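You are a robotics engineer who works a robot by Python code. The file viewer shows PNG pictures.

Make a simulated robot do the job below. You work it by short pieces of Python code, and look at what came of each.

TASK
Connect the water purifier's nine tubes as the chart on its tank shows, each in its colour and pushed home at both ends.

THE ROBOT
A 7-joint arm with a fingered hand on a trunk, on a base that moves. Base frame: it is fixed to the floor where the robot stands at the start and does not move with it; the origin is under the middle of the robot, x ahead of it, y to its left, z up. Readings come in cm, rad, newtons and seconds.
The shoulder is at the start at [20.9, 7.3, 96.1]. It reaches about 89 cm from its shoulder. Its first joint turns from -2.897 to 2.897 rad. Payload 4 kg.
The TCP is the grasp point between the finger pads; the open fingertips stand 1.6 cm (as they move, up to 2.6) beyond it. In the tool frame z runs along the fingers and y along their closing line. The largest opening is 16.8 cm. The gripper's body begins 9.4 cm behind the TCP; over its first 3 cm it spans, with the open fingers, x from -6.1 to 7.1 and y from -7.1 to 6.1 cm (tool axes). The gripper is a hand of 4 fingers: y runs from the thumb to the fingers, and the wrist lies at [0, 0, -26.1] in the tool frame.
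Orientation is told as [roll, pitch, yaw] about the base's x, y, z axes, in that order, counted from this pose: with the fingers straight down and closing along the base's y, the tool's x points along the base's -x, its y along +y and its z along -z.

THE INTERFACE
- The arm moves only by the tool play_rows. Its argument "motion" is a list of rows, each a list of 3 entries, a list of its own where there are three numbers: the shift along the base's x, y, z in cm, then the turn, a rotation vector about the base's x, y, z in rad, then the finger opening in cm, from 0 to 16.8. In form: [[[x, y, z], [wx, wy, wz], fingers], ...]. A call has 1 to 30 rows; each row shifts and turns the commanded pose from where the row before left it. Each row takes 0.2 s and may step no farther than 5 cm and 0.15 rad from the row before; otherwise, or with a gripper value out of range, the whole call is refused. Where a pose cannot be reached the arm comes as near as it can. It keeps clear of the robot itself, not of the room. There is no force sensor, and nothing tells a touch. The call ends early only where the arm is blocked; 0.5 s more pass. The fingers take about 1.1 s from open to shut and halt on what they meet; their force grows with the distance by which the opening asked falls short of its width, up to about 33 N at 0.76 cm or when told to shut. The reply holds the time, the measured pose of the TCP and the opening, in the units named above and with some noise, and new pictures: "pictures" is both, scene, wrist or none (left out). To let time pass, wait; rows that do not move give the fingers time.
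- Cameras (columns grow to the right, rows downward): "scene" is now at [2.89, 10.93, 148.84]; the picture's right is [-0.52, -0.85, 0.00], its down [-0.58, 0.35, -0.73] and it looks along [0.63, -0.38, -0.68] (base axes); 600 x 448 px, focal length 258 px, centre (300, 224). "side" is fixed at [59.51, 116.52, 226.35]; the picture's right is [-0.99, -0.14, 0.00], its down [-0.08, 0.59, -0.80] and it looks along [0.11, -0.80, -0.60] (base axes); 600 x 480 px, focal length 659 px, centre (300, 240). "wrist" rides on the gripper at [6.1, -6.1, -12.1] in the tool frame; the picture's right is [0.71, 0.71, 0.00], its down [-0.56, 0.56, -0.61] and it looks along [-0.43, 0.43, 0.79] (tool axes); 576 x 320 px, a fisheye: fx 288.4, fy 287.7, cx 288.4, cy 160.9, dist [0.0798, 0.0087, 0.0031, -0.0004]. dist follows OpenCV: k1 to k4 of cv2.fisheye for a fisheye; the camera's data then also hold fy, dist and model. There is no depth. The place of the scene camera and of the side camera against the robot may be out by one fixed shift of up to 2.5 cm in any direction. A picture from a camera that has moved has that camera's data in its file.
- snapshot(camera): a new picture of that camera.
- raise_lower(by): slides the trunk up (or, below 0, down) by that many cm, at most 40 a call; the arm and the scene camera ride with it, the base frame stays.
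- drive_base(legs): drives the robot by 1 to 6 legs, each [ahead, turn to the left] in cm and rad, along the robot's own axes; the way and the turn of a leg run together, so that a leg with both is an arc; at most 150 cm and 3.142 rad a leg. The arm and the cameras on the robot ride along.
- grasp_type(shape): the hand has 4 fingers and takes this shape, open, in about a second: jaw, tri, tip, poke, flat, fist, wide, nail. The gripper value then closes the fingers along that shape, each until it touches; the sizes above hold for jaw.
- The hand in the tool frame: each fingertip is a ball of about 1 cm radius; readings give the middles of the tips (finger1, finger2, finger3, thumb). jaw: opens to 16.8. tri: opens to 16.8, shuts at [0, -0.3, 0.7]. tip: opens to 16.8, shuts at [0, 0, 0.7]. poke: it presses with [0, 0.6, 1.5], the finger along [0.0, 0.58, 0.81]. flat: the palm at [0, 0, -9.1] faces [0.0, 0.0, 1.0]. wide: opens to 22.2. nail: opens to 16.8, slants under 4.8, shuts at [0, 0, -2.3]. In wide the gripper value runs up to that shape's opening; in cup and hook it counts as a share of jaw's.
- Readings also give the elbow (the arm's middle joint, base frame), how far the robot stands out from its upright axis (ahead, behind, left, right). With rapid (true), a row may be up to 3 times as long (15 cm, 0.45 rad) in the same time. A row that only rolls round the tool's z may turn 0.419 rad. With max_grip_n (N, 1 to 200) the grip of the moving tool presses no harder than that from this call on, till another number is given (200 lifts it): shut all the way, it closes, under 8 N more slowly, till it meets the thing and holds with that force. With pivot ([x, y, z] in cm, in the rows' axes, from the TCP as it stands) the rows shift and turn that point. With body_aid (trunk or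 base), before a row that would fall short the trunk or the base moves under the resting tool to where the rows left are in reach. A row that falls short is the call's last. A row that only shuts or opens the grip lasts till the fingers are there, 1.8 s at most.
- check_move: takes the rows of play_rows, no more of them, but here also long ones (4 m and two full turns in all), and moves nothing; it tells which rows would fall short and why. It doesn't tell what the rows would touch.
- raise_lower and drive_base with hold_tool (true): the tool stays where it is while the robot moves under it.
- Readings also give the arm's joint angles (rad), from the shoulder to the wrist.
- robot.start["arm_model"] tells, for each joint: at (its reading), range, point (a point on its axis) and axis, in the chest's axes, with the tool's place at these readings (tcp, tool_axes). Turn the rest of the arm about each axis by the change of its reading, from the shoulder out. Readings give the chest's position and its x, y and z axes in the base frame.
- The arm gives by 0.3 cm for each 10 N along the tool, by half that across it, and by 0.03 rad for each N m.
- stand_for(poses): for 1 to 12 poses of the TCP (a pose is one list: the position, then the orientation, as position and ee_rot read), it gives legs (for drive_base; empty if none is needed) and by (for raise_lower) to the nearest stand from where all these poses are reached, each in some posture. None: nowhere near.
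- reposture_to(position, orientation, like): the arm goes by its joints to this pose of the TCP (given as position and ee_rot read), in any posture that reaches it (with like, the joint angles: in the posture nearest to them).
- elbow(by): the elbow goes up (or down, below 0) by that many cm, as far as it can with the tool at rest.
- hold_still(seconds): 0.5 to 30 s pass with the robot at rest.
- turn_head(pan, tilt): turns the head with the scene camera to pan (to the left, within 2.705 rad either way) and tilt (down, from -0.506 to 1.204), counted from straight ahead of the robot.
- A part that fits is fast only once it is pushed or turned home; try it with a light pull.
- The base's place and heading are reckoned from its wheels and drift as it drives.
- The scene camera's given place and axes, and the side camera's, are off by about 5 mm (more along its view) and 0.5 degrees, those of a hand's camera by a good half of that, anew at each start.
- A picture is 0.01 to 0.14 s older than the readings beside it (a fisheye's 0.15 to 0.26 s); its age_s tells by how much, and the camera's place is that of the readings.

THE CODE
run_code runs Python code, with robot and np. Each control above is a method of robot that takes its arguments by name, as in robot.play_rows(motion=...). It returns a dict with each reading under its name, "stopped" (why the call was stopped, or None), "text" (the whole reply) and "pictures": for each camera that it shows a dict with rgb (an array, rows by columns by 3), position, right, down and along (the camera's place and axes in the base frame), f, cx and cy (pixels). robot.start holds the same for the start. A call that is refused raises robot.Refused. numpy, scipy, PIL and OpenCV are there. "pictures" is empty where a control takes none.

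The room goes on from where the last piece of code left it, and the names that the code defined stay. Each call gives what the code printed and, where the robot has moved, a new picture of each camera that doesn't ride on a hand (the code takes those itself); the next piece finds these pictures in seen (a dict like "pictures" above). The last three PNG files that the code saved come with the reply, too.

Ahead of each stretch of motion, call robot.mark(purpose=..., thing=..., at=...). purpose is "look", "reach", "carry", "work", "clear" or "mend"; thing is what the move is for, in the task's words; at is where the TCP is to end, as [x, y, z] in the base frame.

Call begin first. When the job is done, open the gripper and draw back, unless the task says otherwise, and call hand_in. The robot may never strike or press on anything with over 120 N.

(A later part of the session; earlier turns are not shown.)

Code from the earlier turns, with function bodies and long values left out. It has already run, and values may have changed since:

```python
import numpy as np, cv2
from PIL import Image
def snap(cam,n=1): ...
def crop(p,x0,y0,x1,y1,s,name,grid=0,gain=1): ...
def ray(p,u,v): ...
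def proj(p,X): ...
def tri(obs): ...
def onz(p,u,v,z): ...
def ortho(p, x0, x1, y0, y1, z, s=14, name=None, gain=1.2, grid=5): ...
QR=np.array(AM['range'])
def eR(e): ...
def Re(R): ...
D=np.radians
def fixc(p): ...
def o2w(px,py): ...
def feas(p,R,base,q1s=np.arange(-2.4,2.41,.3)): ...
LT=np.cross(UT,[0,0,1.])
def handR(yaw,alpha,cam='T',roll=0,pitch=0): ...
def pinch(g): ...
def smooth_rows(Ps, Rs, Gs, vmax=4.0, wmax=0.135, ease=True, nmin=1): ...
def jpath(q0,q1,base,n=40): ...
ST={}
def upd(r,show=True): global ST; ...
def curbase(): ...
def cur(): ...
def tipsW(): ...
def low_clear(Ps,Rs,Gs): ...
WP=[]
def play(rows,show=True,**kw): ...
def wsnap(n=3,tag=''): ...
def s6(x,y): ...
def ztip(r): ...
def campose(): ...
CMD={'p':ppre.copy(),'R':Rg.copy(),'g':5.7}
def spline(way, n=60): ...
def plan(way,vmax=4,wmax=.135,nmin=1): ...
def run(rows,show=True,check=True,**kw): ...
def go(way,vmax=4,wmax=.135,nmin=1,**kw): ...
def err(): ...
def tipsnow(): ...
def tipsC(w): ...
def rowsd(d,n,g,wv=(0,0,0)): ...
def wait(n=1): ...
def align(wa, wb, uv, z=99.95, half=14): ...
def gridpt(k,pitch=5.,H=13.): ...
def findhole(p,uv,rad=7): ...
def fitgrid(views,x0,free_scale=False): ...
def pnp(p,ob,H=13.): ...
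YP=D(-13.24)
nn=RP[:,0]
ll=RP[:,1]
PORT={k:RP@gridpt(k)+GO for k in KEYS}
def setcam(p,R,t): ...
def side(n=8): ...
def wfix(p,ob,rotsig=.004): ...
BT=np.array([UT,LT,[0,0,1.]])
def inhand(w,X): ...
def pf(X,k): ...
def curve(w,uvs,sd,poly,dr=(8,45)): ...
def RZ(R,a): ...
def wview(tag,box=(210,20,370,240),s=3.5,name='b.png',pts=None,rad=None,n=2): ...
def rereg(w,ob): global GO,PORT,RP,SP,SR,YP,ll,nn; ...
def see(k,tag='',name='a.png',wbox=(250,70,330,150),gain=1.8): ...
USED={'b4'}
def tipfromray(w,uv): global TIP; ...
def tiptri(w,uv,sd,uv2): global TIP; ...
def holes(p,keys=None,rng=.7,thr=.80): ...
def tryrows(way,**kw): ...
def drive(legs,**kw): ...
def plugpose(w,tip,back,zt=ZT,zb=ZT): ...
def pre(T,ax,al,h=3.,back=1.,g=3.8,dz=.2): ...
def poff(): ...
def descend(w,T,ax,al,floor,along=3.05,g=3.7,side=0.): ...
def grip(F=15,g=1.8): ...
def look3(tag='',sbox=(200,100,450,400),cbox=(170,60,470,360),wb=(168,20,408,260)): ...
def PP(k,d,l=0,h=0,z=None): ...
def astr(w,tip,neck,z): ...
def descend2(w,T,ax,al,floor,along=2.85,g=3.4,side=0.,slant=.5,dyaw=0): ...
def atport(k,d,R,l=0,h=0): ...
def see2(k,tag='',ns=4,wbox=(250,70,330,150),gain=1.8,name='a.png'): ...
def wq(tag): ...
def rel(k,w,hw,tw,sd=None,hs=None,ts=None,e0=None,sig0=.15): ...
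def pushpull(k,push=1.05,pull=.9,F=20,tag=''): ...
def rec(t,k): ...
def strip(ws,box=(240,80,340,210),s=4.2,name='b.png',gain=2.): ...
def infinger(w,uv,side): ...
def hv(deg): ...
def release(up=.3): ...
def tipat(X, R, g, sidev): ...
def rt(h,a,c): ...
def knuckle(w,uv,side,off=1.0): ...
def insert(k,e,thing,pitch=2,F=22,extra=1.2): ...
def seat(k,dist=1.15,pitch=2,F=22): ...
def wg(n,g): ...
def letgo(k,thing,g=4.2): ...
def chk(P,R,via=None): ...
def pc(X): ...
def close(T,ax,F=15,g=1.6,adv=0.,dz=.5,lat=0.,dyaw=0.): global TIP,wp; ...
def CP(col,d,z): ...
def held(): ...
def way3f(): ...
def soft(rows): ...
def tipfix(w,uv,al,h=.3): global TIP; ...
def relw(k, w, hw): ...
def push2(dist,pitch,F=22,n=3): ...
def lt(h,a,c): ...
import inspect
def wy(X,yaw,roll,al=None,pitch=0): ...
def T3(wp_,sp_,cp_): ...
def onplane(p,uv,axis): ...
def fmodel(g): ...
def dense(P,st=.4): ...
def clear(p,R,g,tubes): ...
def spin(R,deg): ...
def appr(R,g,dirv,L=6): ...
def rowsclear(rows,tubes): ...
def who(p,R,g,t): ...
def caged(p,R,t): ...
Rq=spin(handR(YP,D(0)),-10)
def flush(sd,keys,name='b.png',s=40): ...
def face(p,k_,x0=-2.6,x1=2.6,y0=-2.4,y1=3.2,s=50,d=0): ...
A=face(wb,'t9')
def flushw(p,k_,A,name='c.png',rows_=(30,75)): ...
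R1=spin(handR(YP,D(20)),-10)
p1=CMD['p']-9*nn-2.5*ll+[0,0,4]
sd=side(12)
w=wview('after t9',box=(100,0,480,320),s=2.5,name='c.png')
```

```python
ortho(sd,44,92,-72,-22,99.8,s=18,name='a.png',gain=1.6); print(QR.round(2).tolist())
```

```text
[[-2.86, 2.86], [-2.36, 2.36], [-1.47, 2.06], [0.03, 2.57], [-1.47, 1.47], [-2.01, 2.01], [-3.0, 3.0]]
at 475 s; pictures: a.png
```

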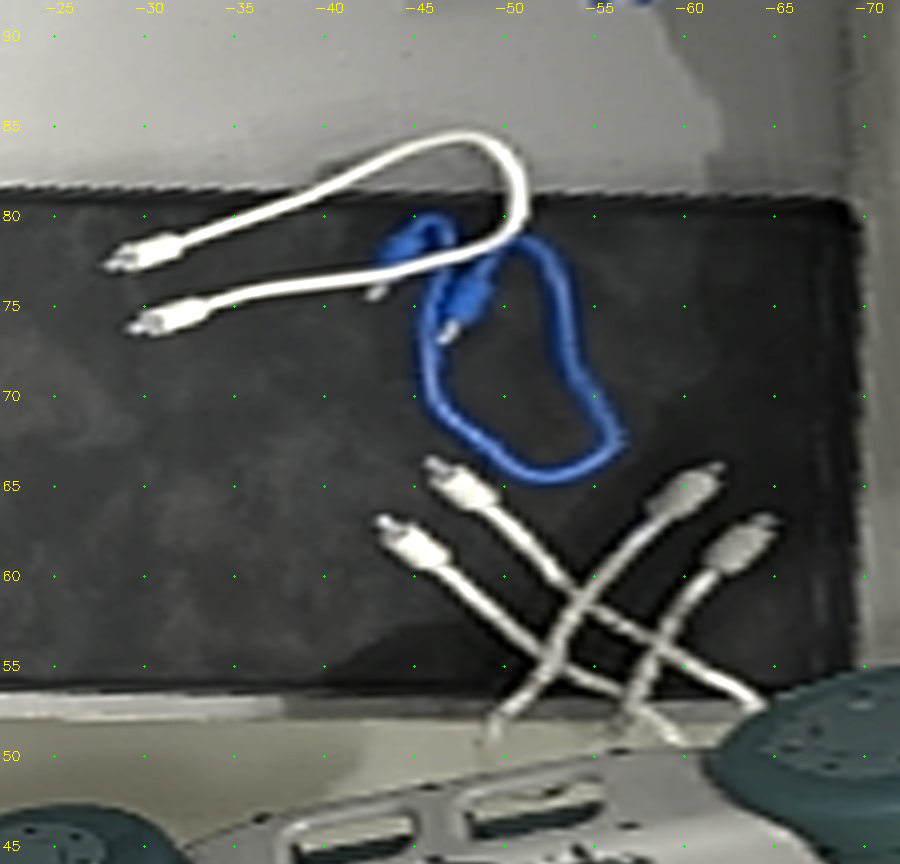

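```python
Rv=handR(D(-15),D(80)); pv=np.array([67,-54,110.])
way=[(np.array([82,-52,122.]),handR(D(-14),D(50)),3.6),(pv,Rv,3.2)]
rows=soft(plan(way,vmax=4,wmax=.14)); print(len(rows),robot.check_move(motion=rows)['text'][:200])
robot.mark(purpose='reach',thing='last blue tube, by its bend',at=[66.5,-54,101.5])
r=run(rows,show=False); w=wview('bl1',box=(128,0,448,320),s=3,name='c.png'); sd=side(10); crop(sd,280,200,390,280,9,'a.png',10,1.8); ortho(w,56,84,-66,-40,99.8,s=30,name='b.png',gain=1.8,grid=2); print(ST['joint angles'])
```

```text
11 every row is in reach
fingertips at the last pose, as now bent (base frame): [[68.6, -56.7, 109.7], [64.3, -55.7, 108.9], [65.5, -51.3, 108.9], [69.7, -52.5, 109.7]]
[-1.044, 1.578, 0.387, 1.201, -0.836, 1.386, 2.278]
at 477 s; pictures: scene, side, c.png, a.png, b.png
```

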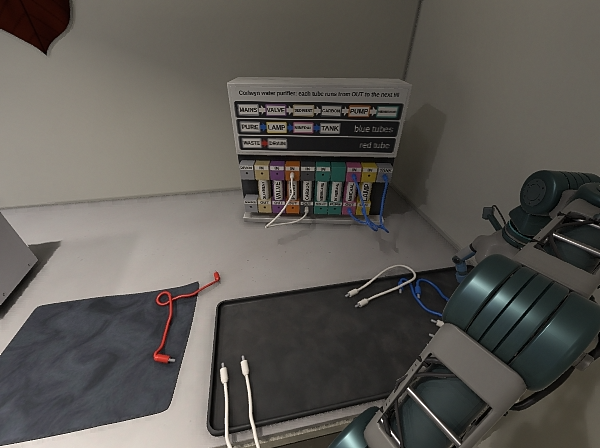

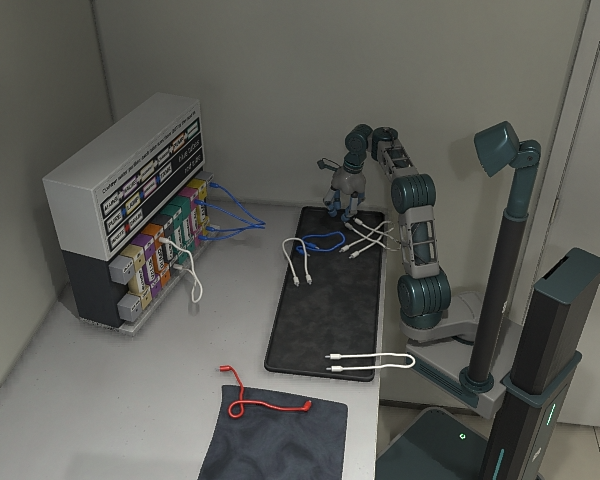

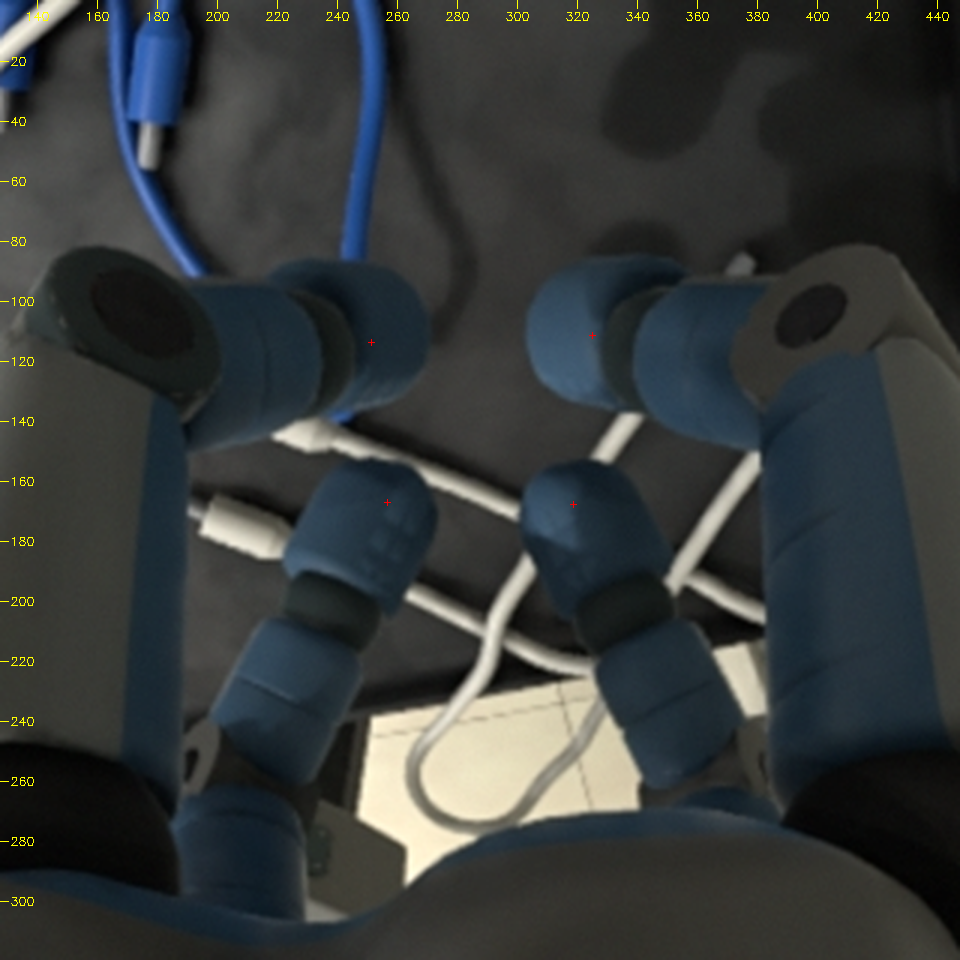

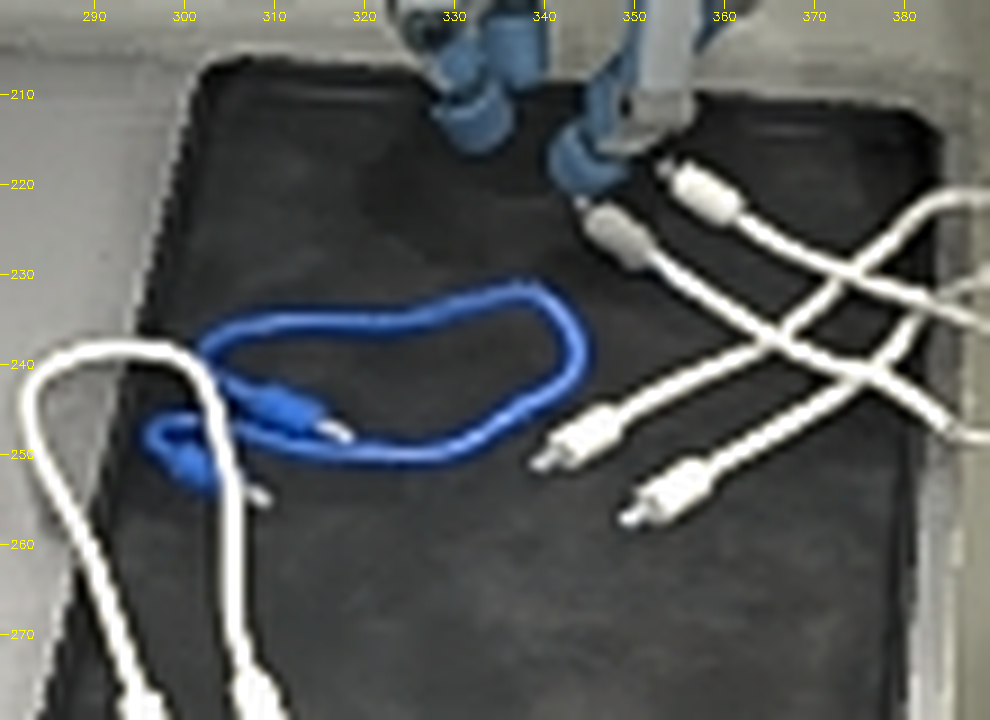

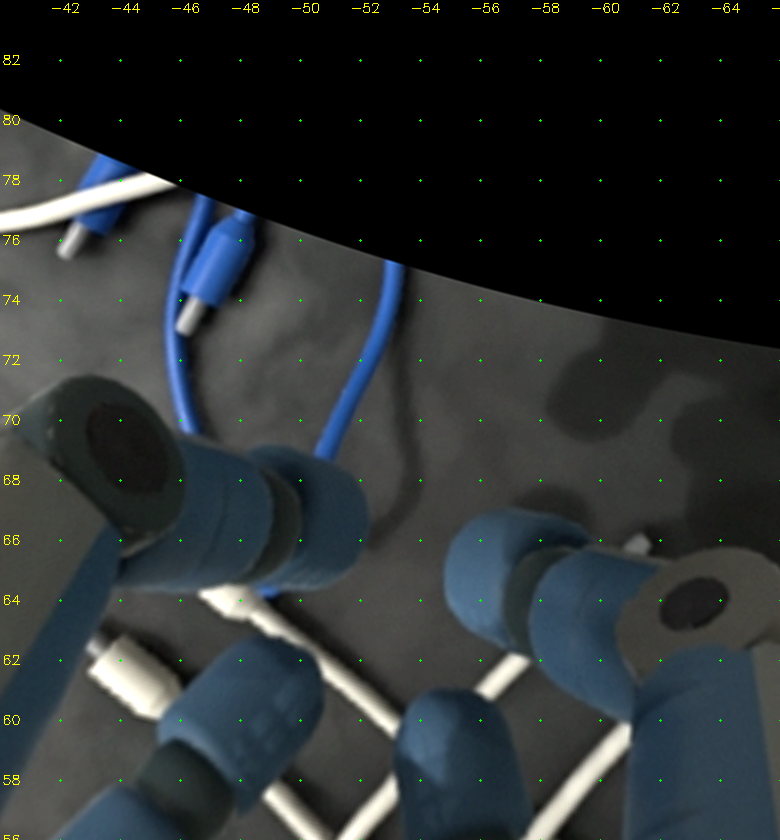

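```python
polyR=[(302,239),(306,236),(312,235),(320,235.2),(327,234.3),(333,232.5),(338,231.6),(341,233.3),(343,236.5),(343.5,239.5),(342,242.5),(337,245),(332,248.5),(328,250),(320,250),(312,249)]
C=curve(w,[(250,2),(252,20),(249,50),(245,80)],sd,polyR[:8],(10,35)); print(C.round(2))
C2=curve(w,[(241,139)],sd,polyR[7:11],(10,35)); print(C2.round(2))
C3=curve(w,[(166,20),(172,50),(183,75),(195,90)],sd,polyR[10:],(10,35)); print(C3.round(2))
o,d=ray(w,241,139); print([( (o+s*d).round(1).tolist(),proj(sd,o+s*d).round(1).tolist()) for s in (20,21,22,23,24,25,26,27)])
for uv in [(333,232.5),(338,231.6),(341,233.3),(343,236.5),(343.5,239.5),(342,242.5),(337,245)]:
    print(uv,[onz(sd,*uv,z).round(1).tolist() for z in (100,101,102,103,104)])
```

```text
[[ 75.06 -53.17  99.93]
 [ 73.68 -52.95 100.18]
 [ 71.58 -52.19 101.16]
 [ 69.65 -51.45 102.43]]
[[ 65.39 -49.76 102.87]]
[[ 75.95 -46.21  99.68]
 [ 73.48 -45.84  99.77]
 [ 71.2  -45.96  99.75]
 [ 69.64 -46.46  99.67]]
[([66.3, -50.5, 105.3], [341.4, 228.3]), ([66.0, -50.2, 104.4], [342.3, 231.2]), ([65.6, -49.9, 103.5], [343.2, 234.1]), ([65.3, -49.7, 102.6], [344.1, 237.0]), ([65.0, -49.4, 101.7], [345.0, 239.9]), ([64.6, -49.2, 100.8], [345.9, 242.8]), ([64.3, -48.9, 99.9], [346.8, 245.7]), ([63.9, -48.7, 99.0], [347.6, 248.5])]
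(333, 232.5) [[69.2, -55.3, 100.0], [69.1, -53.9, 101.0], [69.0, -52.5, 102.0], [68.9, -51.1, 103.0], [68.8, -49.8, 104.0]]
(338, 231.6) [[67.6, -56.0, 100.0], [67.5, -54.6, 101.0], [67.5, -53.2, 102.0], [67.4, -51.8, 103.0], [67.3, -50.5, 104.0]]
(341, 233.3) [[66.6, -55.2, 100.0], [66.5, -53.8, 101.0], [66.5, -52.4, 102.0], [66.4, -51.0, 103.0], [66.3, -49.7, 104.0]]
(343, 236.5) [[65.8, -53.5, 100.0], [65.8, -52.2, 101.0], [65.7, -50.8, 102.0], [65.6, -49.4, 103.0], [65.6, -48.1, 104.0]]
(343.5, 239.5) [[65.5, -51.9, 100.0], [65.5, -50.6, 101.0], [65.4, -49.2, 102.0], [65.4, -47.9, 103.0], [65.3, -46.5, 104.0]]
(342, 242.5) [[65.9, -50.3, 100.0], [65.8, -48.9, 101.0], [65.8, -47.6, 102.0], [65.7, -46.3, 103.0], [65.7, -44.9, 104.0]]
(337, 245) [[67.4, -48.8, 100.0], [67.3, -47.4, 101.0], [67.2, -46.1, 102.0], [67.1, -44.8, 103.0], [67.1, -43.5, 104.0]]
at 477 s; pictures: none, as the robot has not moved
```

```python
BL=dense([(76,-46.2,99.8),(73.5,-45.8,99.8),(71.2,-46,99.8),(69.6,-46.5,99.9),(67.4,-47.6,100.5),(65.8,-48.8,101.6),(65.4,-49.8,102.8),(66.3,-50.5,103.4),(67.4,-51,103.5),(69.65,-51.45,102.4),(71.6,-52.2,101.2),(73.7,-52.95,100.2),(75,-53.2,99.9)],.25)
W2=np.vstack([dense([(66.3,-45.8,100.3),(65,-47.5,100.55),(63.8,-49.2,100.55),(60,-53,99.9)]),dense([(63,-43,100.3),(60.5,-46.5,100.55)]),dense([(66,-62,100.5),(63,-58.3,100.5),(59,-54,100.4)])])
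def gaps(p,R,t,rad=3.2):
    q=(t-p)@R@BT.T; r=np.hypot(q[:,0],q[:,1]); ins=(r<rad); idx=np.where(ins[1:]!=ins[:-1])[0]
    return [(int(round(np.degrees(np.arctan2(q[i,1],q[i,0])))),round(q[i,2],1)) for i in idx],round(q[r.argmin(),2],1),round(r.min(),1)
res=[]
for yw in range(-20,61,10):
  for al in (50,60,70,80,90):
    R=handR(D(yw),D(al))
    for dx in (-.5,0,.5,1):
      for dy in (-.8,-.4,0,.4):
        for dep in (1.2,1.7):
          for g_ in (3.6,4.6):
            p=np.array([65.7+dx,-50+dy,102.95])+(dep-.7)*R[:,2]; G_,zc,rm=gaps(p,R,BL)
            if len(G_)!=2 or not(45<G_[0][0]<135 and -135<G_[1][0]<-45) or zc>-.3: continue
            cs=[clear(p-s*R[:,2],R,g_,{'t':BL[::2],'w':W2}) for s in (0,1,2,3)]; c={k:min(c[k] for c in cs) for k in cs[0]}; c['tab']=round(c['tab']-.4,1)
            res.append((min(c.values()),yw,al,dx,dy,dep,g_,G_,zc,rm,c))
res.sort(key=lambda t:-min(t[0],.6)+.1*t[9]+.003*abs(t[1]))
for r_ in res[:14]: print(r_)
```

```text
(-0.4, 20, 50, 1, -0.8, 1.2, 3.6, [(70, np.float64(4.3)), (-53, np.float64(2.8))], np.float64(-0.9), np.float64(0.3), {'t': -0.4, 'w': -0.4, 'tab': 0.3, 'face': 34.4})
(-0.5, 10, 50, 1, -0.4, 1.2, 3.6, [(82, np.float64(3.7)), (-46, np.float64(3.0))], np.float64(-1.1), np.float64(0.0), {'t': -0.5, 'w': -0.5, 'tab': 0.3, 'face': 34.8})
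(-0.6, 20, 50, 1, -0.4, 1.2, 3.6, [(54, np.float64(5.1)), (-57, np.float64(2.4))], np.float64(-1.1), np.float64(0.0), {'t': -0.6, 'w': -0.5, 'tab': 0.3, 'face': 34.5})
(-0.6, 10, 50, 1, 0, 1.2, 3.6, [(69, np.float64(4.5)), (-51, np.float64(2.7))], np.float64(-1.2), np.float64(0.4), {'t': -0.6, 'w': -0.6, 'tab': 0.3, 'face': 34.9})
(-0.6, 20, 50, 0.5, -0.8, 1.2, 3.6, [(61, np.float64(4.8)), (-47, np.float64(2.6))], np.float64(-0.7), np.float64(0.5), {'t': -0.5, 'w': -0.6, 'tab': 0.3, 'face': 34.9})
(-0.7, 10, 50, 1, -0.4, 1.7, 3.6, [(82, np.float64(3.2)), (-46, np.float64(2.5))], np.float64(-1.6), np.float64(0.0), {'t': -0.6, 'w': -0.7, 'tab': -0.1, 'face': 34.5})
(-0.7, 10, 50, 0, 0.4, 1.2, 4.6, [(50, np.float64(5.3)), (-47, np.float64(1.7))], np.float64(-0.6), np.float64(0.4), {'t': -0.6, 'w': -0.7, 'tab': 0.1, 'face': 35.5})
(-0.7, 20, 50, 0.5, -0.4, 1.2, 3.6, [(48, np.float64(5.4)), (-52, np.float64(2.3))], np.float64(-0.8), np.float64(0.2), {'t': -0.7, 'w': -0.7, 'tab': 0.3, 'face': 35.0})
(-0.7, 20, 50, 1, -0.8, 1.7, 3.6, [(70, np.float64(3.8)), (-53, np.float64(2.3))], np.float64(-1.4), np.float64(0.3), {'t': -0.7, 'w': -0.6, 'tab': -0.1, 'face': 34.1})
(-0.7, 10, 50, 1, 0.4, 1.2, 3.6, [(56, np.float64(5.2)), (-56, np.float64(2.1))], np.float64(-1.2), np.float64(0.7), {'t': -0.6, 'w': -0.7, 'tab': 0.3, 'face': 35.0})
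(-0.8, 10, 50, 0.5, 0, 1.2, 3.6, [(62, np.float64(4.8)), (-46, np.float64(2.5))], np.float64(-0.9), np.float64(0.2), {'t': -0.8, 'w': -0.7, 'tab': 0.3, 'face': 35.3})
(-0.8, 20, 50, 1, -0.4, 1.7, 3.6, [(54, np.float64(4.6)), (-57, np.float64(1.9))], np.float64(-1.6), np.float64(0.0), {'t': -0.8, 'w': -0.8, 'tab': -0.1, 'face': 34.2})
(-0.8, 10, 50, 1, 0, 1.7, 3.6, [(69, np.float64(4.0)), (-51, np.float64(2.2))], np.float64(-1.7), np.float64(0.4), {'t': -0.8, 'w': -0.8, 'tab': -0.1, 'face': 34.6})
(-0.8, 20, 60, 1, -0.4, 1.2, 3.6, [(53, np.float64(4.2)), (-49, np.float64(1.6))], np.float64(-1.1), np.float64(0.1), {'t': -0.8, 'w': -0.4, 'tab': 0.4, 'face': 33.7})
at 477 s; pictures: none, as the robot has not moved
```

```python
res=[]; BL2=BL[::2]; W22=W2[::2]
for yw,al in ((0,90),(0,75),(-30,75),(-60,75),(-90,75),(-30,60),(-60,60),(-90,60),(0,60)):
  for sp in range(-45,45,15):
    R=spin(handR(D(yw),D(al)),sp)
    for dx in (-.5,.3,1.1):
      for dy in (-1.2,-.6,0,.6):
        for dep in (1.3,1.8):
          for g_ in (3.4,4.4):
            p=np.array([65.7+dx,-50+dy,102.95])+(dep-.7)*R[:,2]; G_,zc,rm=gaps(p,R,BL,g_/2+.95)
            if len(G_)!=2 or zc>-.3 or max(G_[0][1],G_[1][1])>1.2: continue
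            qa=[int(((a+45)%360)//90) for a,_ in G_]
            if qa[0]==qa[1]: continue
            cs=[clear(p-s*R[:,2],R,g_,{'t':BL2,'w':W22}) for s in (0,1,2,3)]; c={k:min(c[k] for c in cs) for k in cs[0]}; c['tab']=round(c['tab']-.4,1); c.pop('face')
            res.append((min(c.values()),yw,al,sp,dx,dy,dep,g_,[(a,float(b)) for a,b in G_],float(zc),float(rm),c))
res.sort(key=lambda t:-min(t[0],.6)+.1*t[10]+.002*abs(t[1]))
for r_ in res[:16]: print(r_)
```

```text
(-0.1, 0, 90, -15, 0.3, -1.2, 1.3, 3.4, [(71, 1.0), (-15, -0.7)], -1.0, 0.8, {'t': -0.1, 'w': 0.0, 'tab': 1.2})
(-0.1, 0, 90, 0, 0.3, -1.2, 1.3, 3.4, [(86, 1.0), (0, -0.7)], -1.0, 0.8, {'t': 0.1, 'w': -0.1, 'tab': 1.2})
(-0.1, 0, 90, 15, -0.5, -0.6, 1.8, 4.4, [(71, 1.1), (4, -1.3)], -1.1, 0.8, {'t': 0.2, 'w': -0.1, 'tab': 0.7})
(-0.1, 0, 90, 0, -0.5, -1.2, 1.3, 3.4, [(73, 0.9), (4, -1.0)], -0.7, 1.2, {'t': -0.0, 'w': -0.1, 'tab': 1.2})
(-0.1, 0, 90, 15, -0.5, -1.2, 1.3, 3.4, [(88, 0.9), (19, -1.0)], -0.7, 1.2, {'t': -0.1, 'w': -0.1, 'tab': 1.2})
(-0.0, -90, 60, -15, 0.3, -1.2, 1.3, 3.4, [(169, -0.6), (74, -0.7)], -1.3, 0.5, {'t': -0.0, 'w': -0.0, 'tab': 0.2})
(-0.2, 0, 90, 15, 0.3, -1.2, 1.3, 3.4, [(101, 1.0), (15, -0.7)], -1.0, 0.8, {'t': -0.2, 'w': -0.0, 'tab': 1.2})
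(-0.1, -90, 60, -15, 1.1, -1.2, 1.3, 4.4, [(176, -0.5), (76, 0.2)], -1.2, 0.2, {'t': 0.1, 'w': -0.1, 'tab': 0.0})
(-0.1, -90, 75, -15, 1.1, -1.2, 1.3, 4.4, [(172, 0.4), (72, 0.2)], -1.2, 0.3, {'t': 0.1, 'w': -0.1, 'tab': 0.5})
(-0.1, -90, 75, 15, -0.5, 0, 1.3, 4.4, [(160, 1.0), (82, -0.6)], -0.5, 0.3, {'t': 0.1, 'w': -0.1, 'tab': 0.5})
(-0.2, 0, 90, 0, -0.5, -1.2, 1.8, 4.4, [(65, 0.8), (1, -1.3)], -1.2, 1.2, {'t': -0.1, 'w': -0.2, 'tab': 0.7})
(-0.3, 0, 90, 15, -0.5, 0, 1.8, 3.4, [(64, 1.1), (-9, -1.6)], -0.9, 0.3, {'t': -0.3, 'w': -0.2, 'tab': 0.7})
(-0.3, 0, 90, -15, 1.1, -1.2, 1.8, 3.4, [(92, 0.4), (-19, -0.7)], -1.6, 0.4, {'t': -0.3, 'w': -0.1, 'tab': 0.7})
(-0.1, -90, 75, -15, 0.3, -1.2, 1.3, 3.4, [(169, 0.1), (75, -0.7)], -1.2, 0.6, {'t': -0.0, 'w': -0.1, 'tab': 0.6})
(-0.2, -30, 75, -45, 0.3, -1.2, 1.3, 3.4, [(81, 0.5), (-15, 0.1)], -1.1, 0.8, {'t': 0.1, 'w': -0.2, 'tab': 0.5})
(-0.2, -60, 75, -45, -0.5, 0.6, 1.8, 4.4, [(64, 1.2), (-19, -0.8)], -0.6, 0.2, {'t': -0.1, 'w': -0.2, 'tab': -0.1})
at 477 s; pictures: none, as the robot has not moved
```

```python
Rv=handR(D(0),D(88)); pc_=np.array([66.0,-51.1,102.95])+.9*Rv[:,2]
r=go([(pc_+[0,0,3.2],Rv,3.6)],vmax=2.2,show=False); w0=w
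w=wview('bl1 above',box=(190,40,390,240),s=4.5,name='c.png',pts=BL[::3])
```

```text
at 479 s; pictures: scene, side, c.png
```

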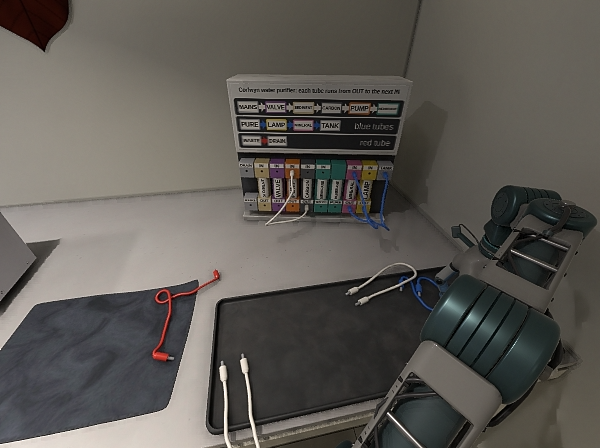

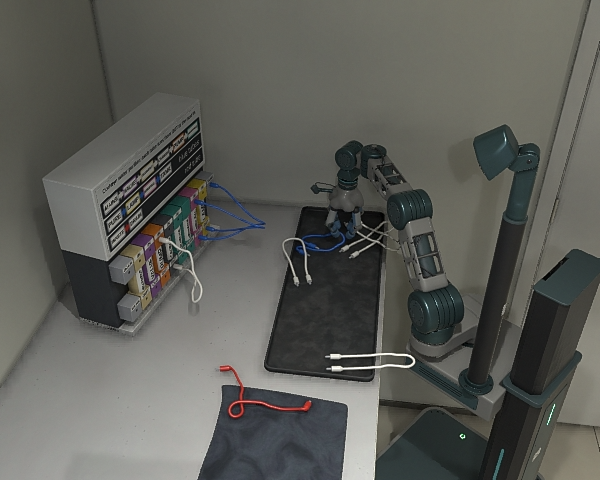

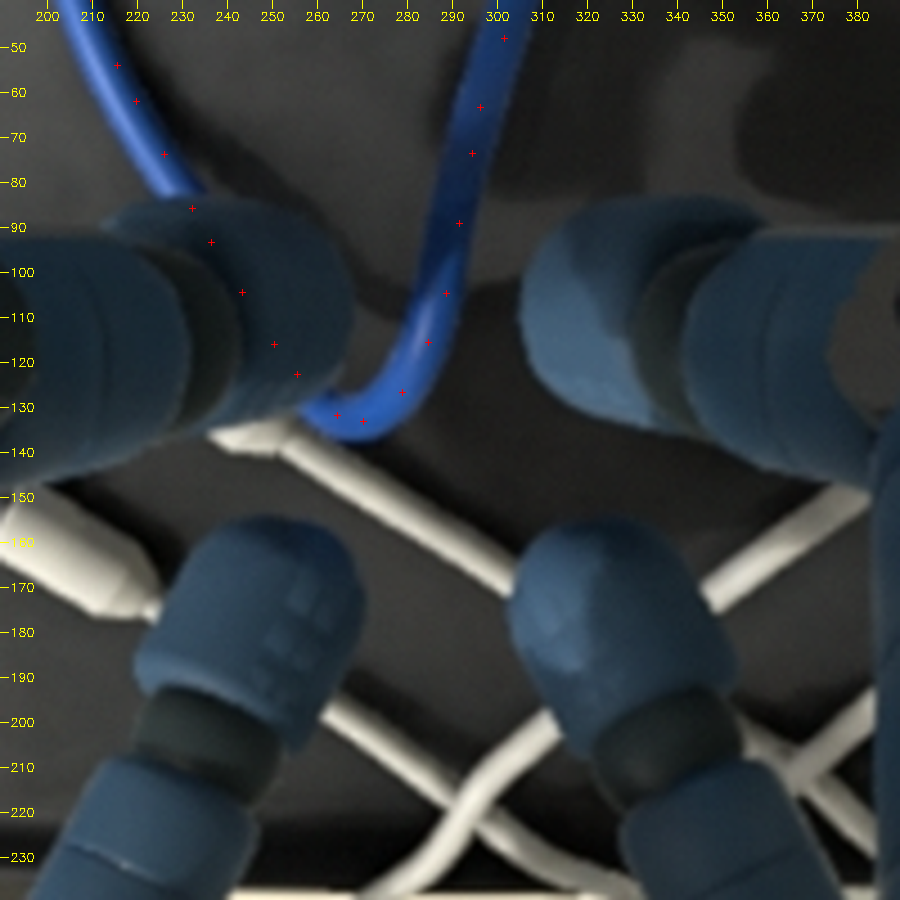

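```python
off=w['pt']-CMD['p']; go([(pc_-off*.6,Rv,3.6)],vmax=1.4,show=False)
run(rowsd([0,0,0],1,0)+wg(1,0),show=False,check=False,max_grip_n=10); w1=wq('caged'); print(ST['fingertips'])
robot.mark(purpose='carry',thing='last blue tube',at=[66,-46,127])
r=go([(pc_+[-2,0,3.5],Rv,0),(pc_+[-4.5,1,11],handR(0,D(82)),0),(pc_+[-2,4,24],spin(handR(D(-8),D(65)),12),0)],vmax=2.6,show=False)
w2=wq('hang'); strip([w1,w2],(200,60,380,240),3); sd=side(4); crop(sd,260,110,400,290,5.5,'a.png',10,1.6); print(ST['joint angles'])
```

```text
[[0.82, 0.03, 0.97], [-0.02, 1.3, 0.92], [-1.52, 0.0, 0.84], [0.02, -1.33, 0.83]]
NOT RUN: would fall short: row 7, 8, 9, 10, 11 (row 7: joint 5, 7 at its end (1 is at the shoulder); short by 1.4 cm and 0.035 rad; another posture of the arm reaches the last pose; with body_aid the robot looks for a place from which the rows are in reach)
fingertips at the last pose, as now bent (base frame): [[64.7, -47.9, 125.3], [63.3, -47.7, 124.8], [63.8, -45.8, 125.0], [65.5, -46.6, 125.8]]
[-1.553, 1.948, 0.75, 0.859, -0.545, 1.508, 1.866]
at 481 s; pictures: scene, side, b.png, a.png
```

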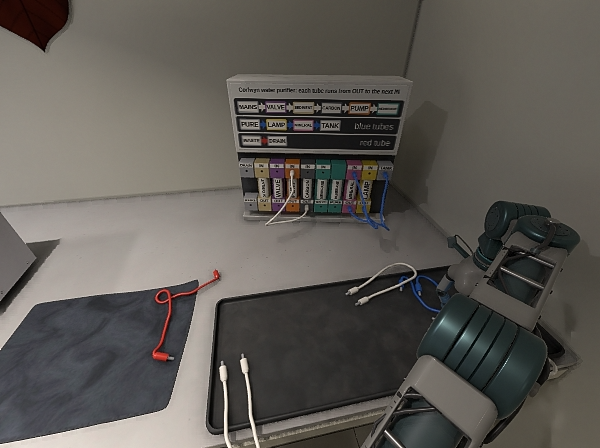

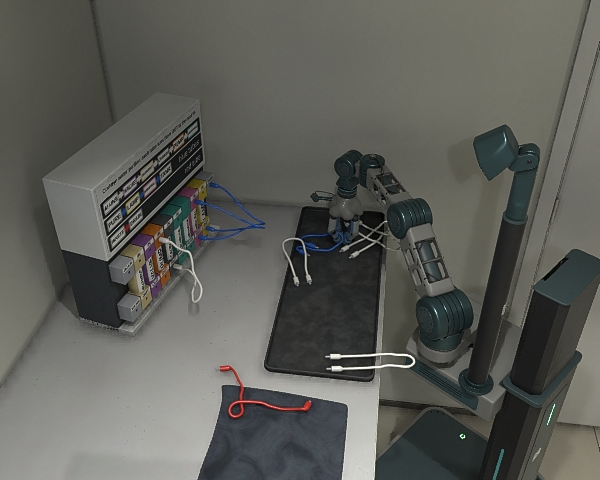

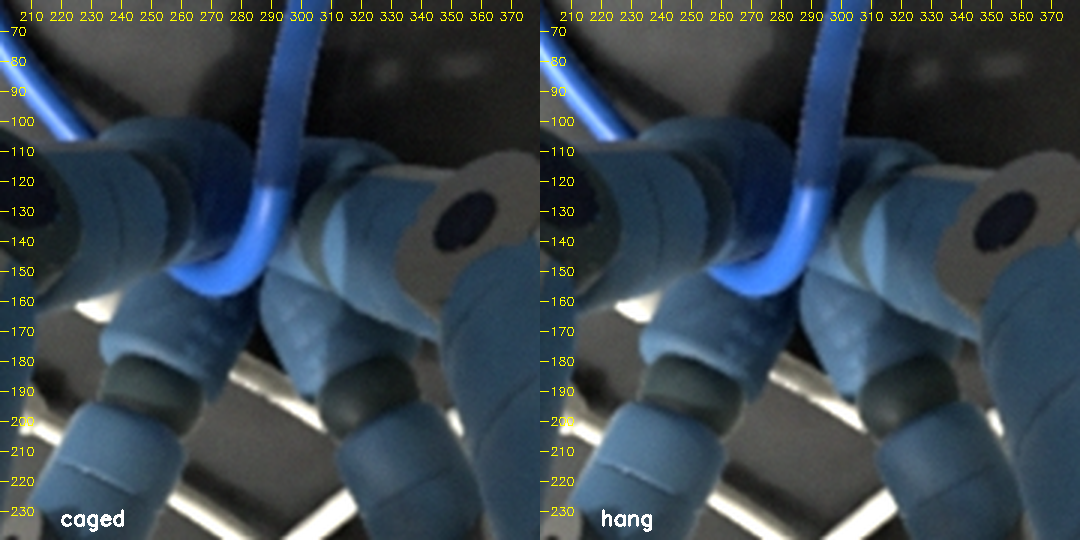

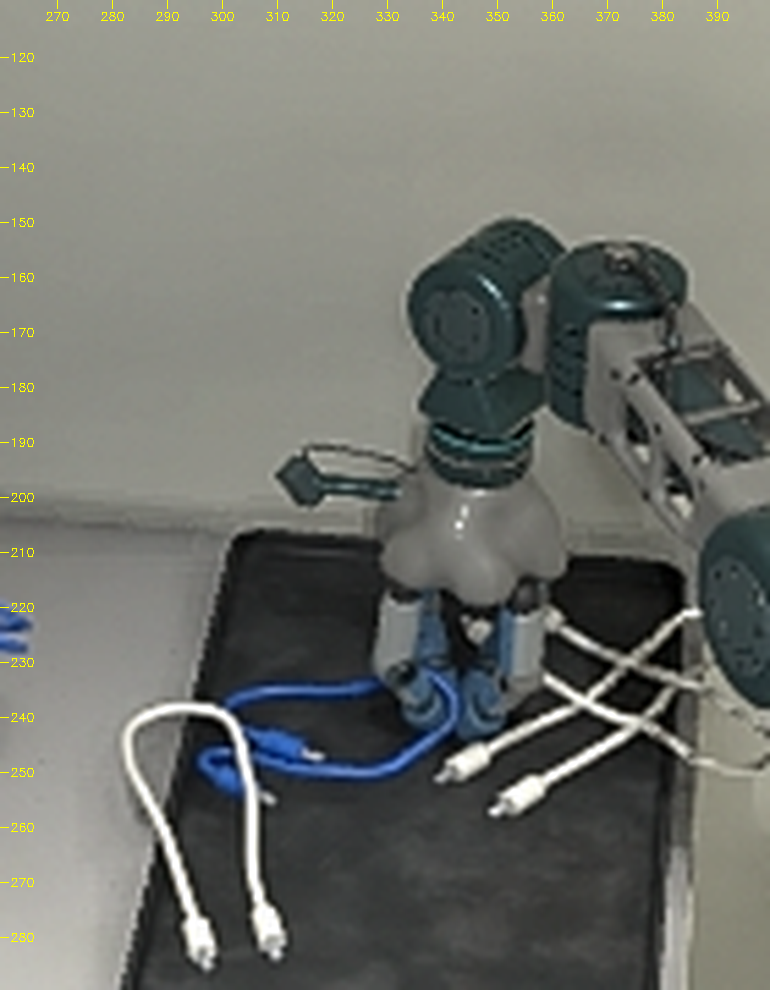

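```python
ok=None
for al1,al2,yw,sp in ((72,45,-15,0),(65,40,-15,0),(65,35,-10,0),(60,30,-10,-10)):
    way=[(pc_+[-2,0,3.5],handR(0,D(84)),0),(pc_+[-3.5,1,11],handR(D(yw/2),D(al1)),0),(pc_+[1,6,25],spin(handR(D(yw),D(al2)),sp),0)]
    n,t=tryrows(way,vmax=2.6); print(al1,al2,n,t[:100])
    if t.startswith('every'): ok=way; break
if ok:
    r=go(ok,vmax=2.6,show=False); w2=wview('hang',box=(168,40,408,300),s=3,name='c.png'); sd=side(4); crop(sd,260,110,400,290,5.5,'a.png',10,1.6); print(ST['joint angles'])
```

```text
72 45 12 every row is in reach
[-1.637, 2.368, 0.328, 0.894, -1.48, 0.885, 2.85]
at 487 s; pictures: scene, side, c.png, a.png
```

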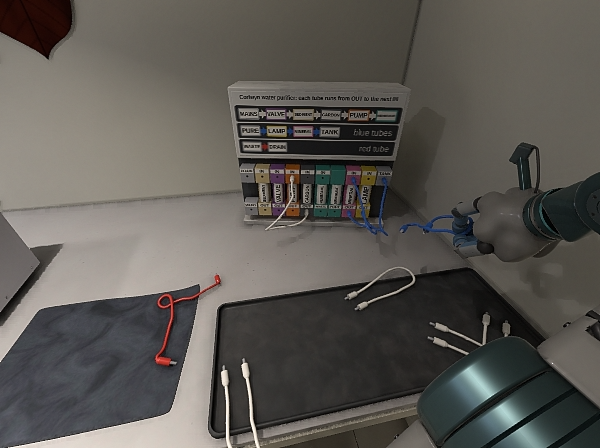

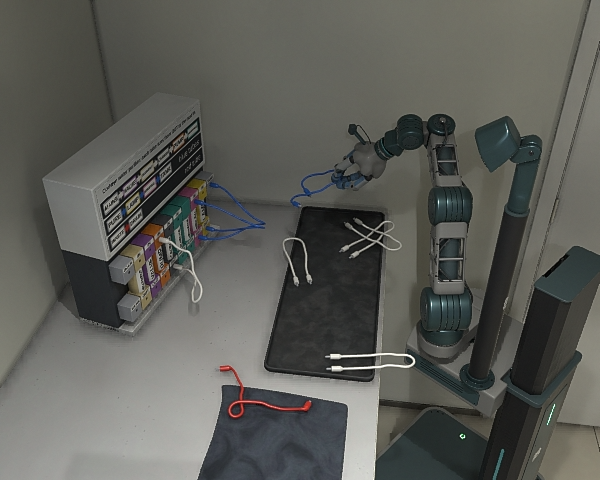

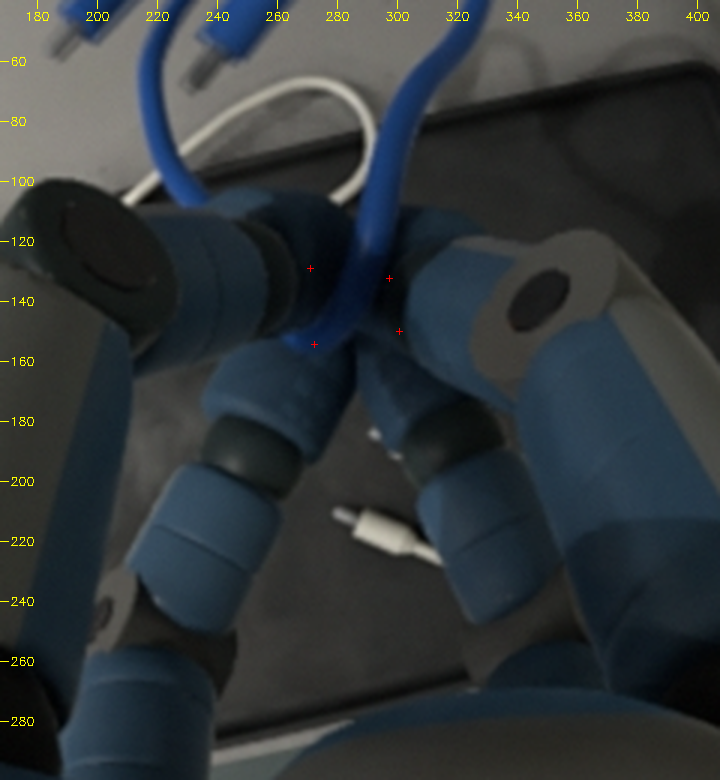

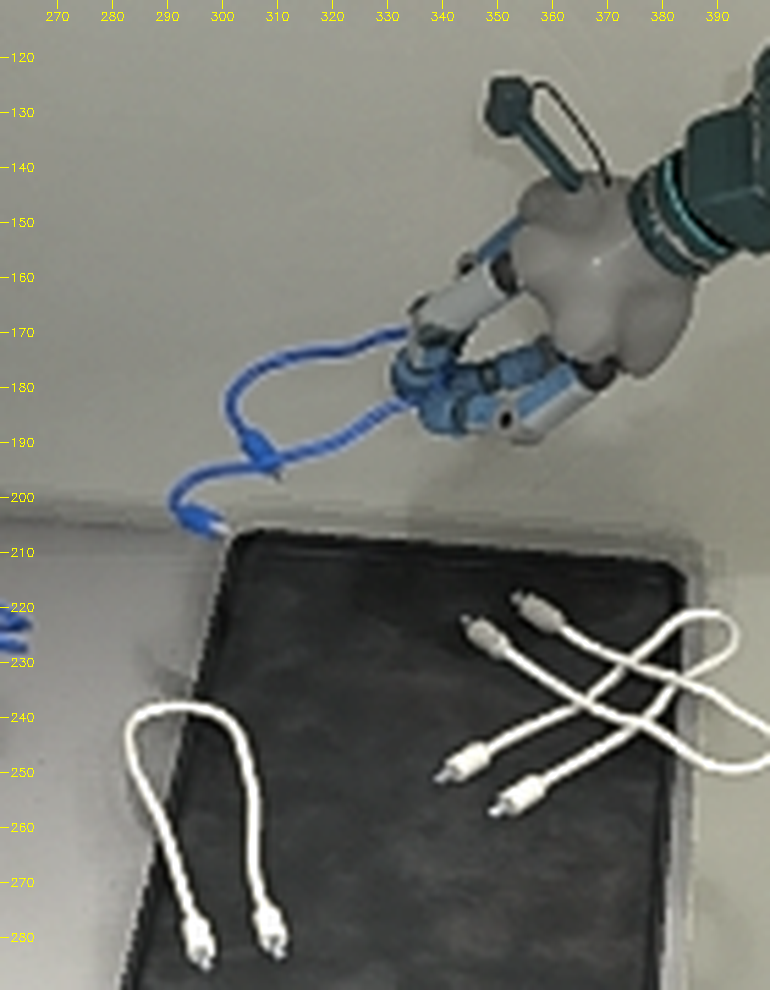

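```python
w=w2; sc=snap('scene',3); crop(sc,390,195,480,255,11,'b.png',10,1.5); crop(sd,280,160,350,215,14,'a.png',5,1.6)
t1,e=tri([(w,187,57),(sd,301.5,206)]); print(t1.round(1),e); t2,e=tri([(w,231,68),(sd,310,196)]); print(t2.round(1),e); print(w['pt'],CMD['p'])
ortho(sd,50,92,-35,12,99.8,s=16,name='c.png',gain=1.6)
```

```text
[ 77.7 -39.1 120.4] [0.21, 0.21]
[ 75.3 -42.7 121.5] [0.15, 0.15]
[ 67.09 -44.92 126.98] [ 67.03 -45.1  127.05]
at 487 s; pictures: b.png, a.png, c.png
```

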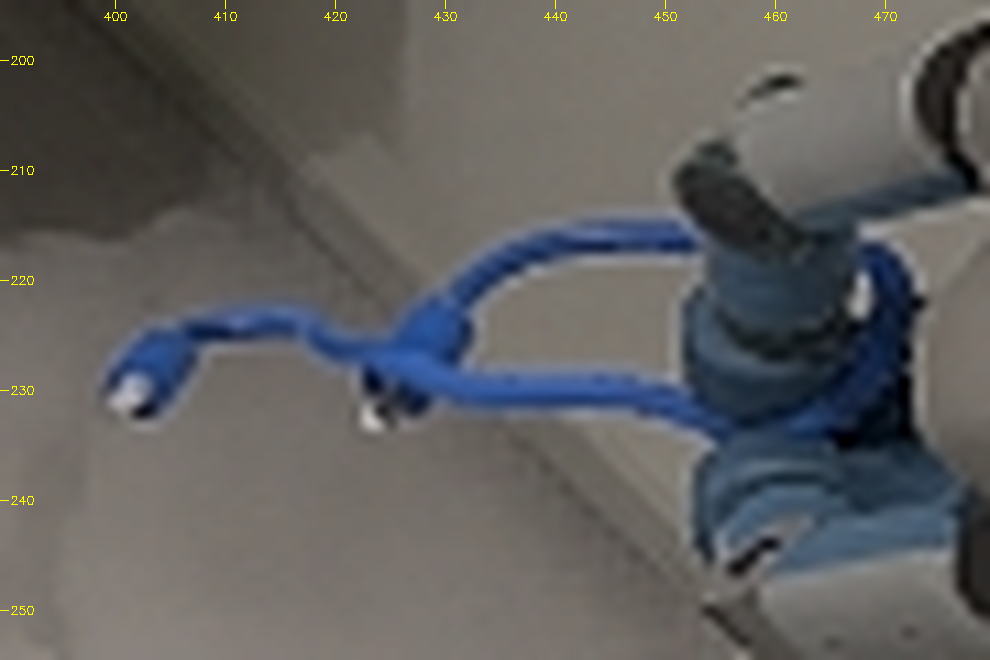

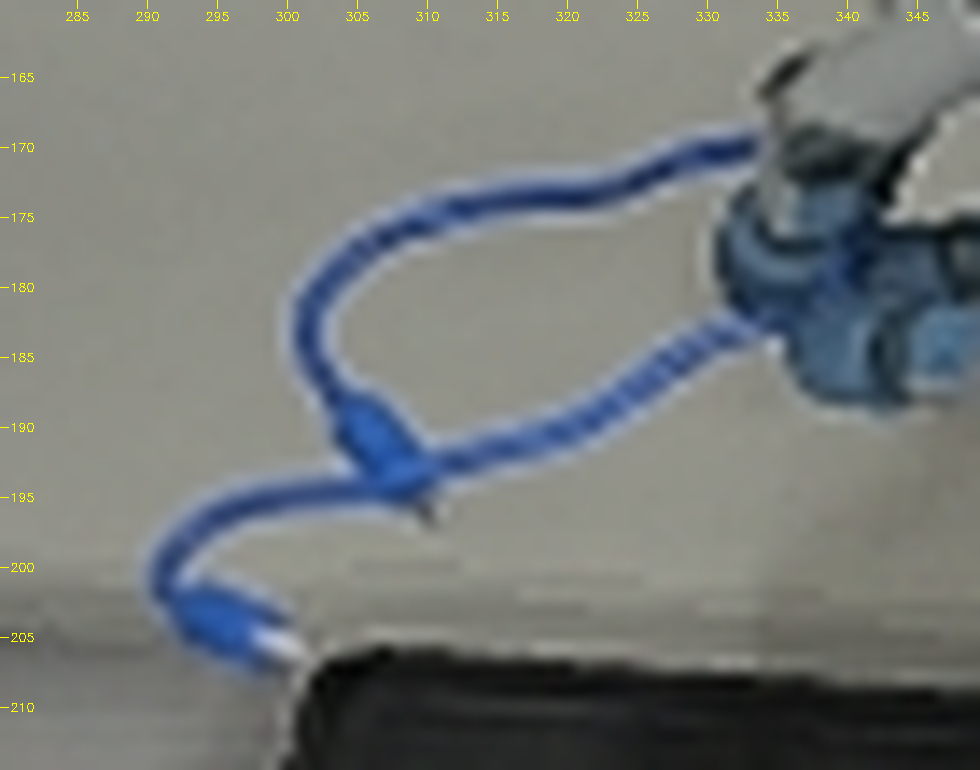

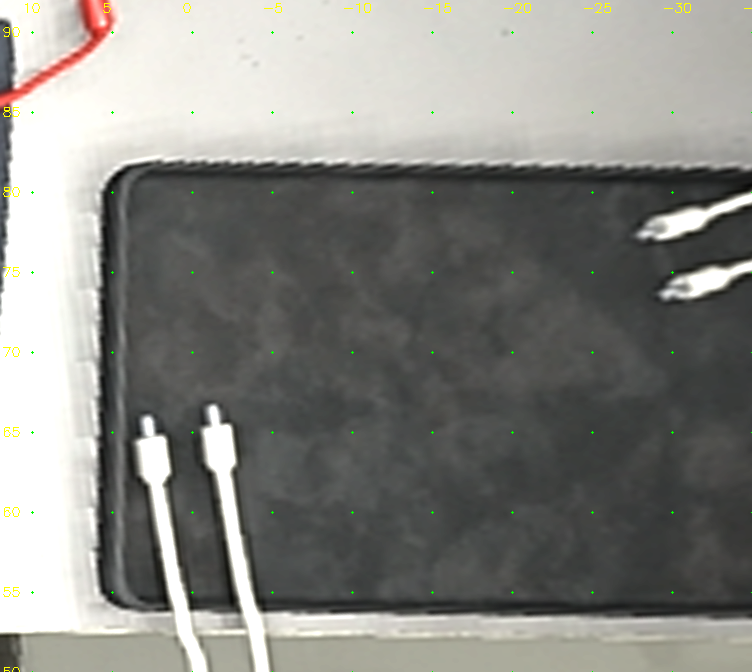

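```python
for P,yw,al in (((63,-13,103),-45,38),((63,-14,103),-35,42),((63,-16,103),-25,45),((63,-18,103),-15,45),((65,-18,103),-15,50),((65,-18,103),0,50),((66,-14,103),-30,60)):
    R=handR(D(yw),D(al)); P=np.array(P,float)
    print(P,yw,al,tryrows([(P*[1,1,0]+[2,-10,116],handR(D((yw-15)/2),D(al)),0),(P,R,0)],vmax=3.5)[1][:230])
# vertical hand at the pinch place: which yaws are reachable
b=curbase()
for yw in range(-180,181,30):
    f=feas(np.array([74,-18,101.]),handR(D(yw),D(90)),b); print(yw,[(x[0],x[1],round(x[2][6],2)) for x in f[:2]])
```

```text
[ 63. -13. 103.] -45 38 would fall short: row 11, 12, 13 (row 11: the arm would meet the robot's body; short by 1.2 cm and 0.017 rad; another posture of the arm reaches the last pose; with body_aid the robot looks for a place from which the rows are in r
[ 63. -14. 103.] -35 42 would fall short: row 11, 12, 13 (row 11: the arm would meet the robot's body; short by 1.7 cm and 0.017 rad; another posture of the arm reaches the last pose; with body_aid the robot looks for a place from which the rows are in r
[ 63. -16. 103.] -25 45 would fall short: row 10, 11, 12, 13 (row 10: the arm would meet the robot's body; short by 1.8 cm and 0.017 rad; another posture of the arm reaches the last pose; with body_aid the robot looks for a place from which the rows are 
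[ 63. -18. 103.] -15 45 would fall short: row 10, 11, 12 (row 10: joint 2, 7 at its end (1 is at the shoulder); short by 3.1 cm and 0.0 rad; another posture of the arm reaches the last pose; with body_aid the robot looks for a place from which the rows a
[ 65. -18. 103.] -15 50 would fall short: row 11, 12 (row 11: joint 2, 7 at its end (1 is at the shoulder); short by 2.4 cm and 0.0 rad; another posture of the arm reaches the last pose; with body_aid the robot looks for a place from which the rows are i
[ 65. -18. 103.] 0 50 every row is in reach
[ 66. -14. 103.] -30 60 every row is in reach
-180 [(np.float64(0.84), np.float64(-0.0), np.float64(-0.32)), (np.float64(0.8), np.float64(-1.8), np.float64(-0.98))]
-150 [(np.float64(0.84), np.float64(-0.0), np.float64(-0.84)), (np.float64(0.8), np.float64(-1.8), np.float64(-1.51))]
-120 [(np.float64(0.84), np.float64(-0.0), np.float64(-1.37)), (np.float64(0.8), np.float64(-1.8), np.float64(-2.03))]
-90 [(np.float64(0.84), np.float64(-0.0), np.float64(-1.89)), (np.float64(0.8), np.float64(-1.8), np.float64(-2.56))]
-60 [(np.float64(0.84), np.float64(-0.0), np.float64(-2.42)), (np.float64(0.77), np.float64(0.3), np.float64(-2.38))]
-30 [(np.float64(0.84), np.float64(-0.0), np.float64(-2.94)), (np.float64(0.8), np.float64(-1.8), np.float64(2.68))]
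0 [(np.float64(0.84), np.float64(-0.0), np.float64(2.82)), (np.float64(0.8), np.float64(-1.8), np.float64(2.16))]
30 [(np.float64(0.84), np.float64(-0.0), np.float64(2.3)), (np.float64(0.8), np.float64(-1.8), np.float64(1.63))]
60 [(np.float64(0.84), np.float64(-0.0), np.float64(1.77)), (np.float64(0.8), np.float64(-1.8), np.float64(1.11))]
90 [(np.float64(0.84), np.float64(-0.0), np.float64(1.25)), (np.float64(0.8), np.float64(-1.8), np.float64(0.59))]
120 [(np.float64(0.84), np.float64(-0.0), np.float64(0.73)), (np.float64(0.8), np.float64(-1.8), np.float64(0.06))]
150 [(np.float64(0.84), np.float64(-0.0), np.float64(0.2)), (np.float64(0.8), np.float64(-1.8), np.float64(-0.46))]
180 [(np.float64(0.84), np.float64(-0.0), np.float64(-0.32)), (np.float64(0.8), np.float64(-1.8), np.float64(-0.98))]
at 487 s; pictures: scene, side
```

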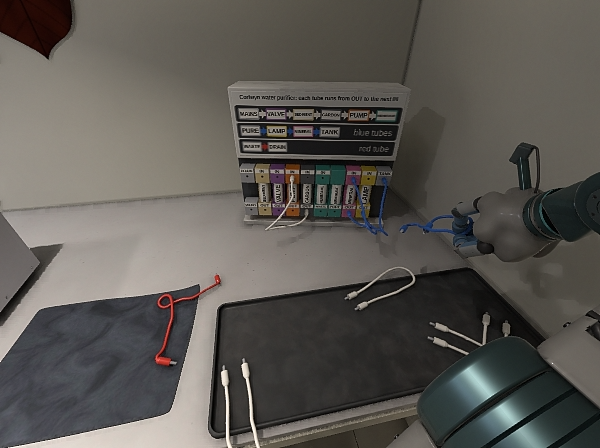

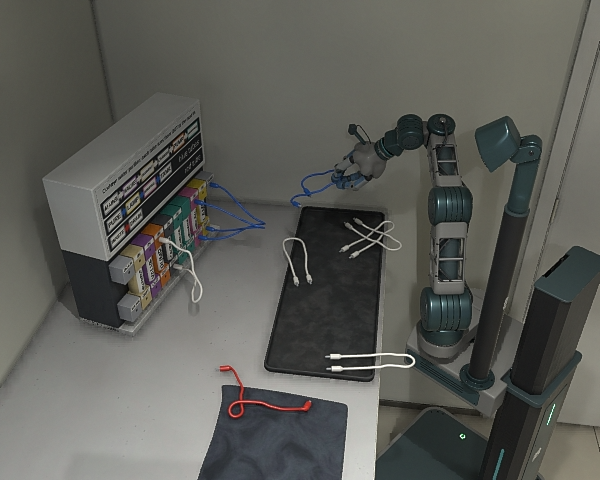

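```python
Rl=handR(D(-28),D(58)); P=np.array([65,-13,103.3])
way=[(np.array([67,-27,118.]),handR(D(-20),D(50)),0),(P+[.8,-.5,4.5],Rl,0),(P,Rl,0)]
n,t=tryrows(way,vmax=3.5); print(n,t)
robot.mark(purpose='mend',thing='last blue tube, lay it down to straighten its ends',at=list(P))
if t.startswith('every'):
    r=run(soft(plan(way,vmax=3.5)),show=False); w1=wq('laid')
    run(rowsd([0,0,0],1,4)+rowsd([-.3,0,1.5],1,4)+rowsd([0,0,3],1,4),show=False,check=False)
    Ru=handR(D(20),D(85)); r=go([(np.array([70,-13,112.]),handR(D(-10),D(72)),3.6),(np.array([74.5,-14,111.]),Ru,3.)],vmax=3,show=False)
    w=wview('bl laid',box=(128,0,448,320),s=3,name='c.png'); sd=side(8); ortho(sd,54,88,-32,6,99.8,s=22,name='a.png',gain=1.6); ortho(w,58,86,-28,2,99.9,s=28,name='b.png',gain=1.8,grid=2)
```

```text
14 every row is in reach
STOPPED stopped in row 5: the arm was blocked (arm near the robot's body); the commanded pose is now the measured one
NOT RUN: would fall short: row 4, 6, 7, 8, 9, 10, 11 (row 4: the arm would meet the robot's body; short by 2.0 cm and 0.017 rad; another posture of the arm reaches the last pose; with body_aid the robot looks for a place from which the rows are in reach)
fingertips at the last pose, as now bent (base frame): [[77.2, -15.6, 110.6], [73.3, -16.9, 110.1], [71.8, -13.0, 110.2], [75.8, -11.6, 110.5]]
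at 492 s; pictures: scene, side, c.png, a.png, b.png
```

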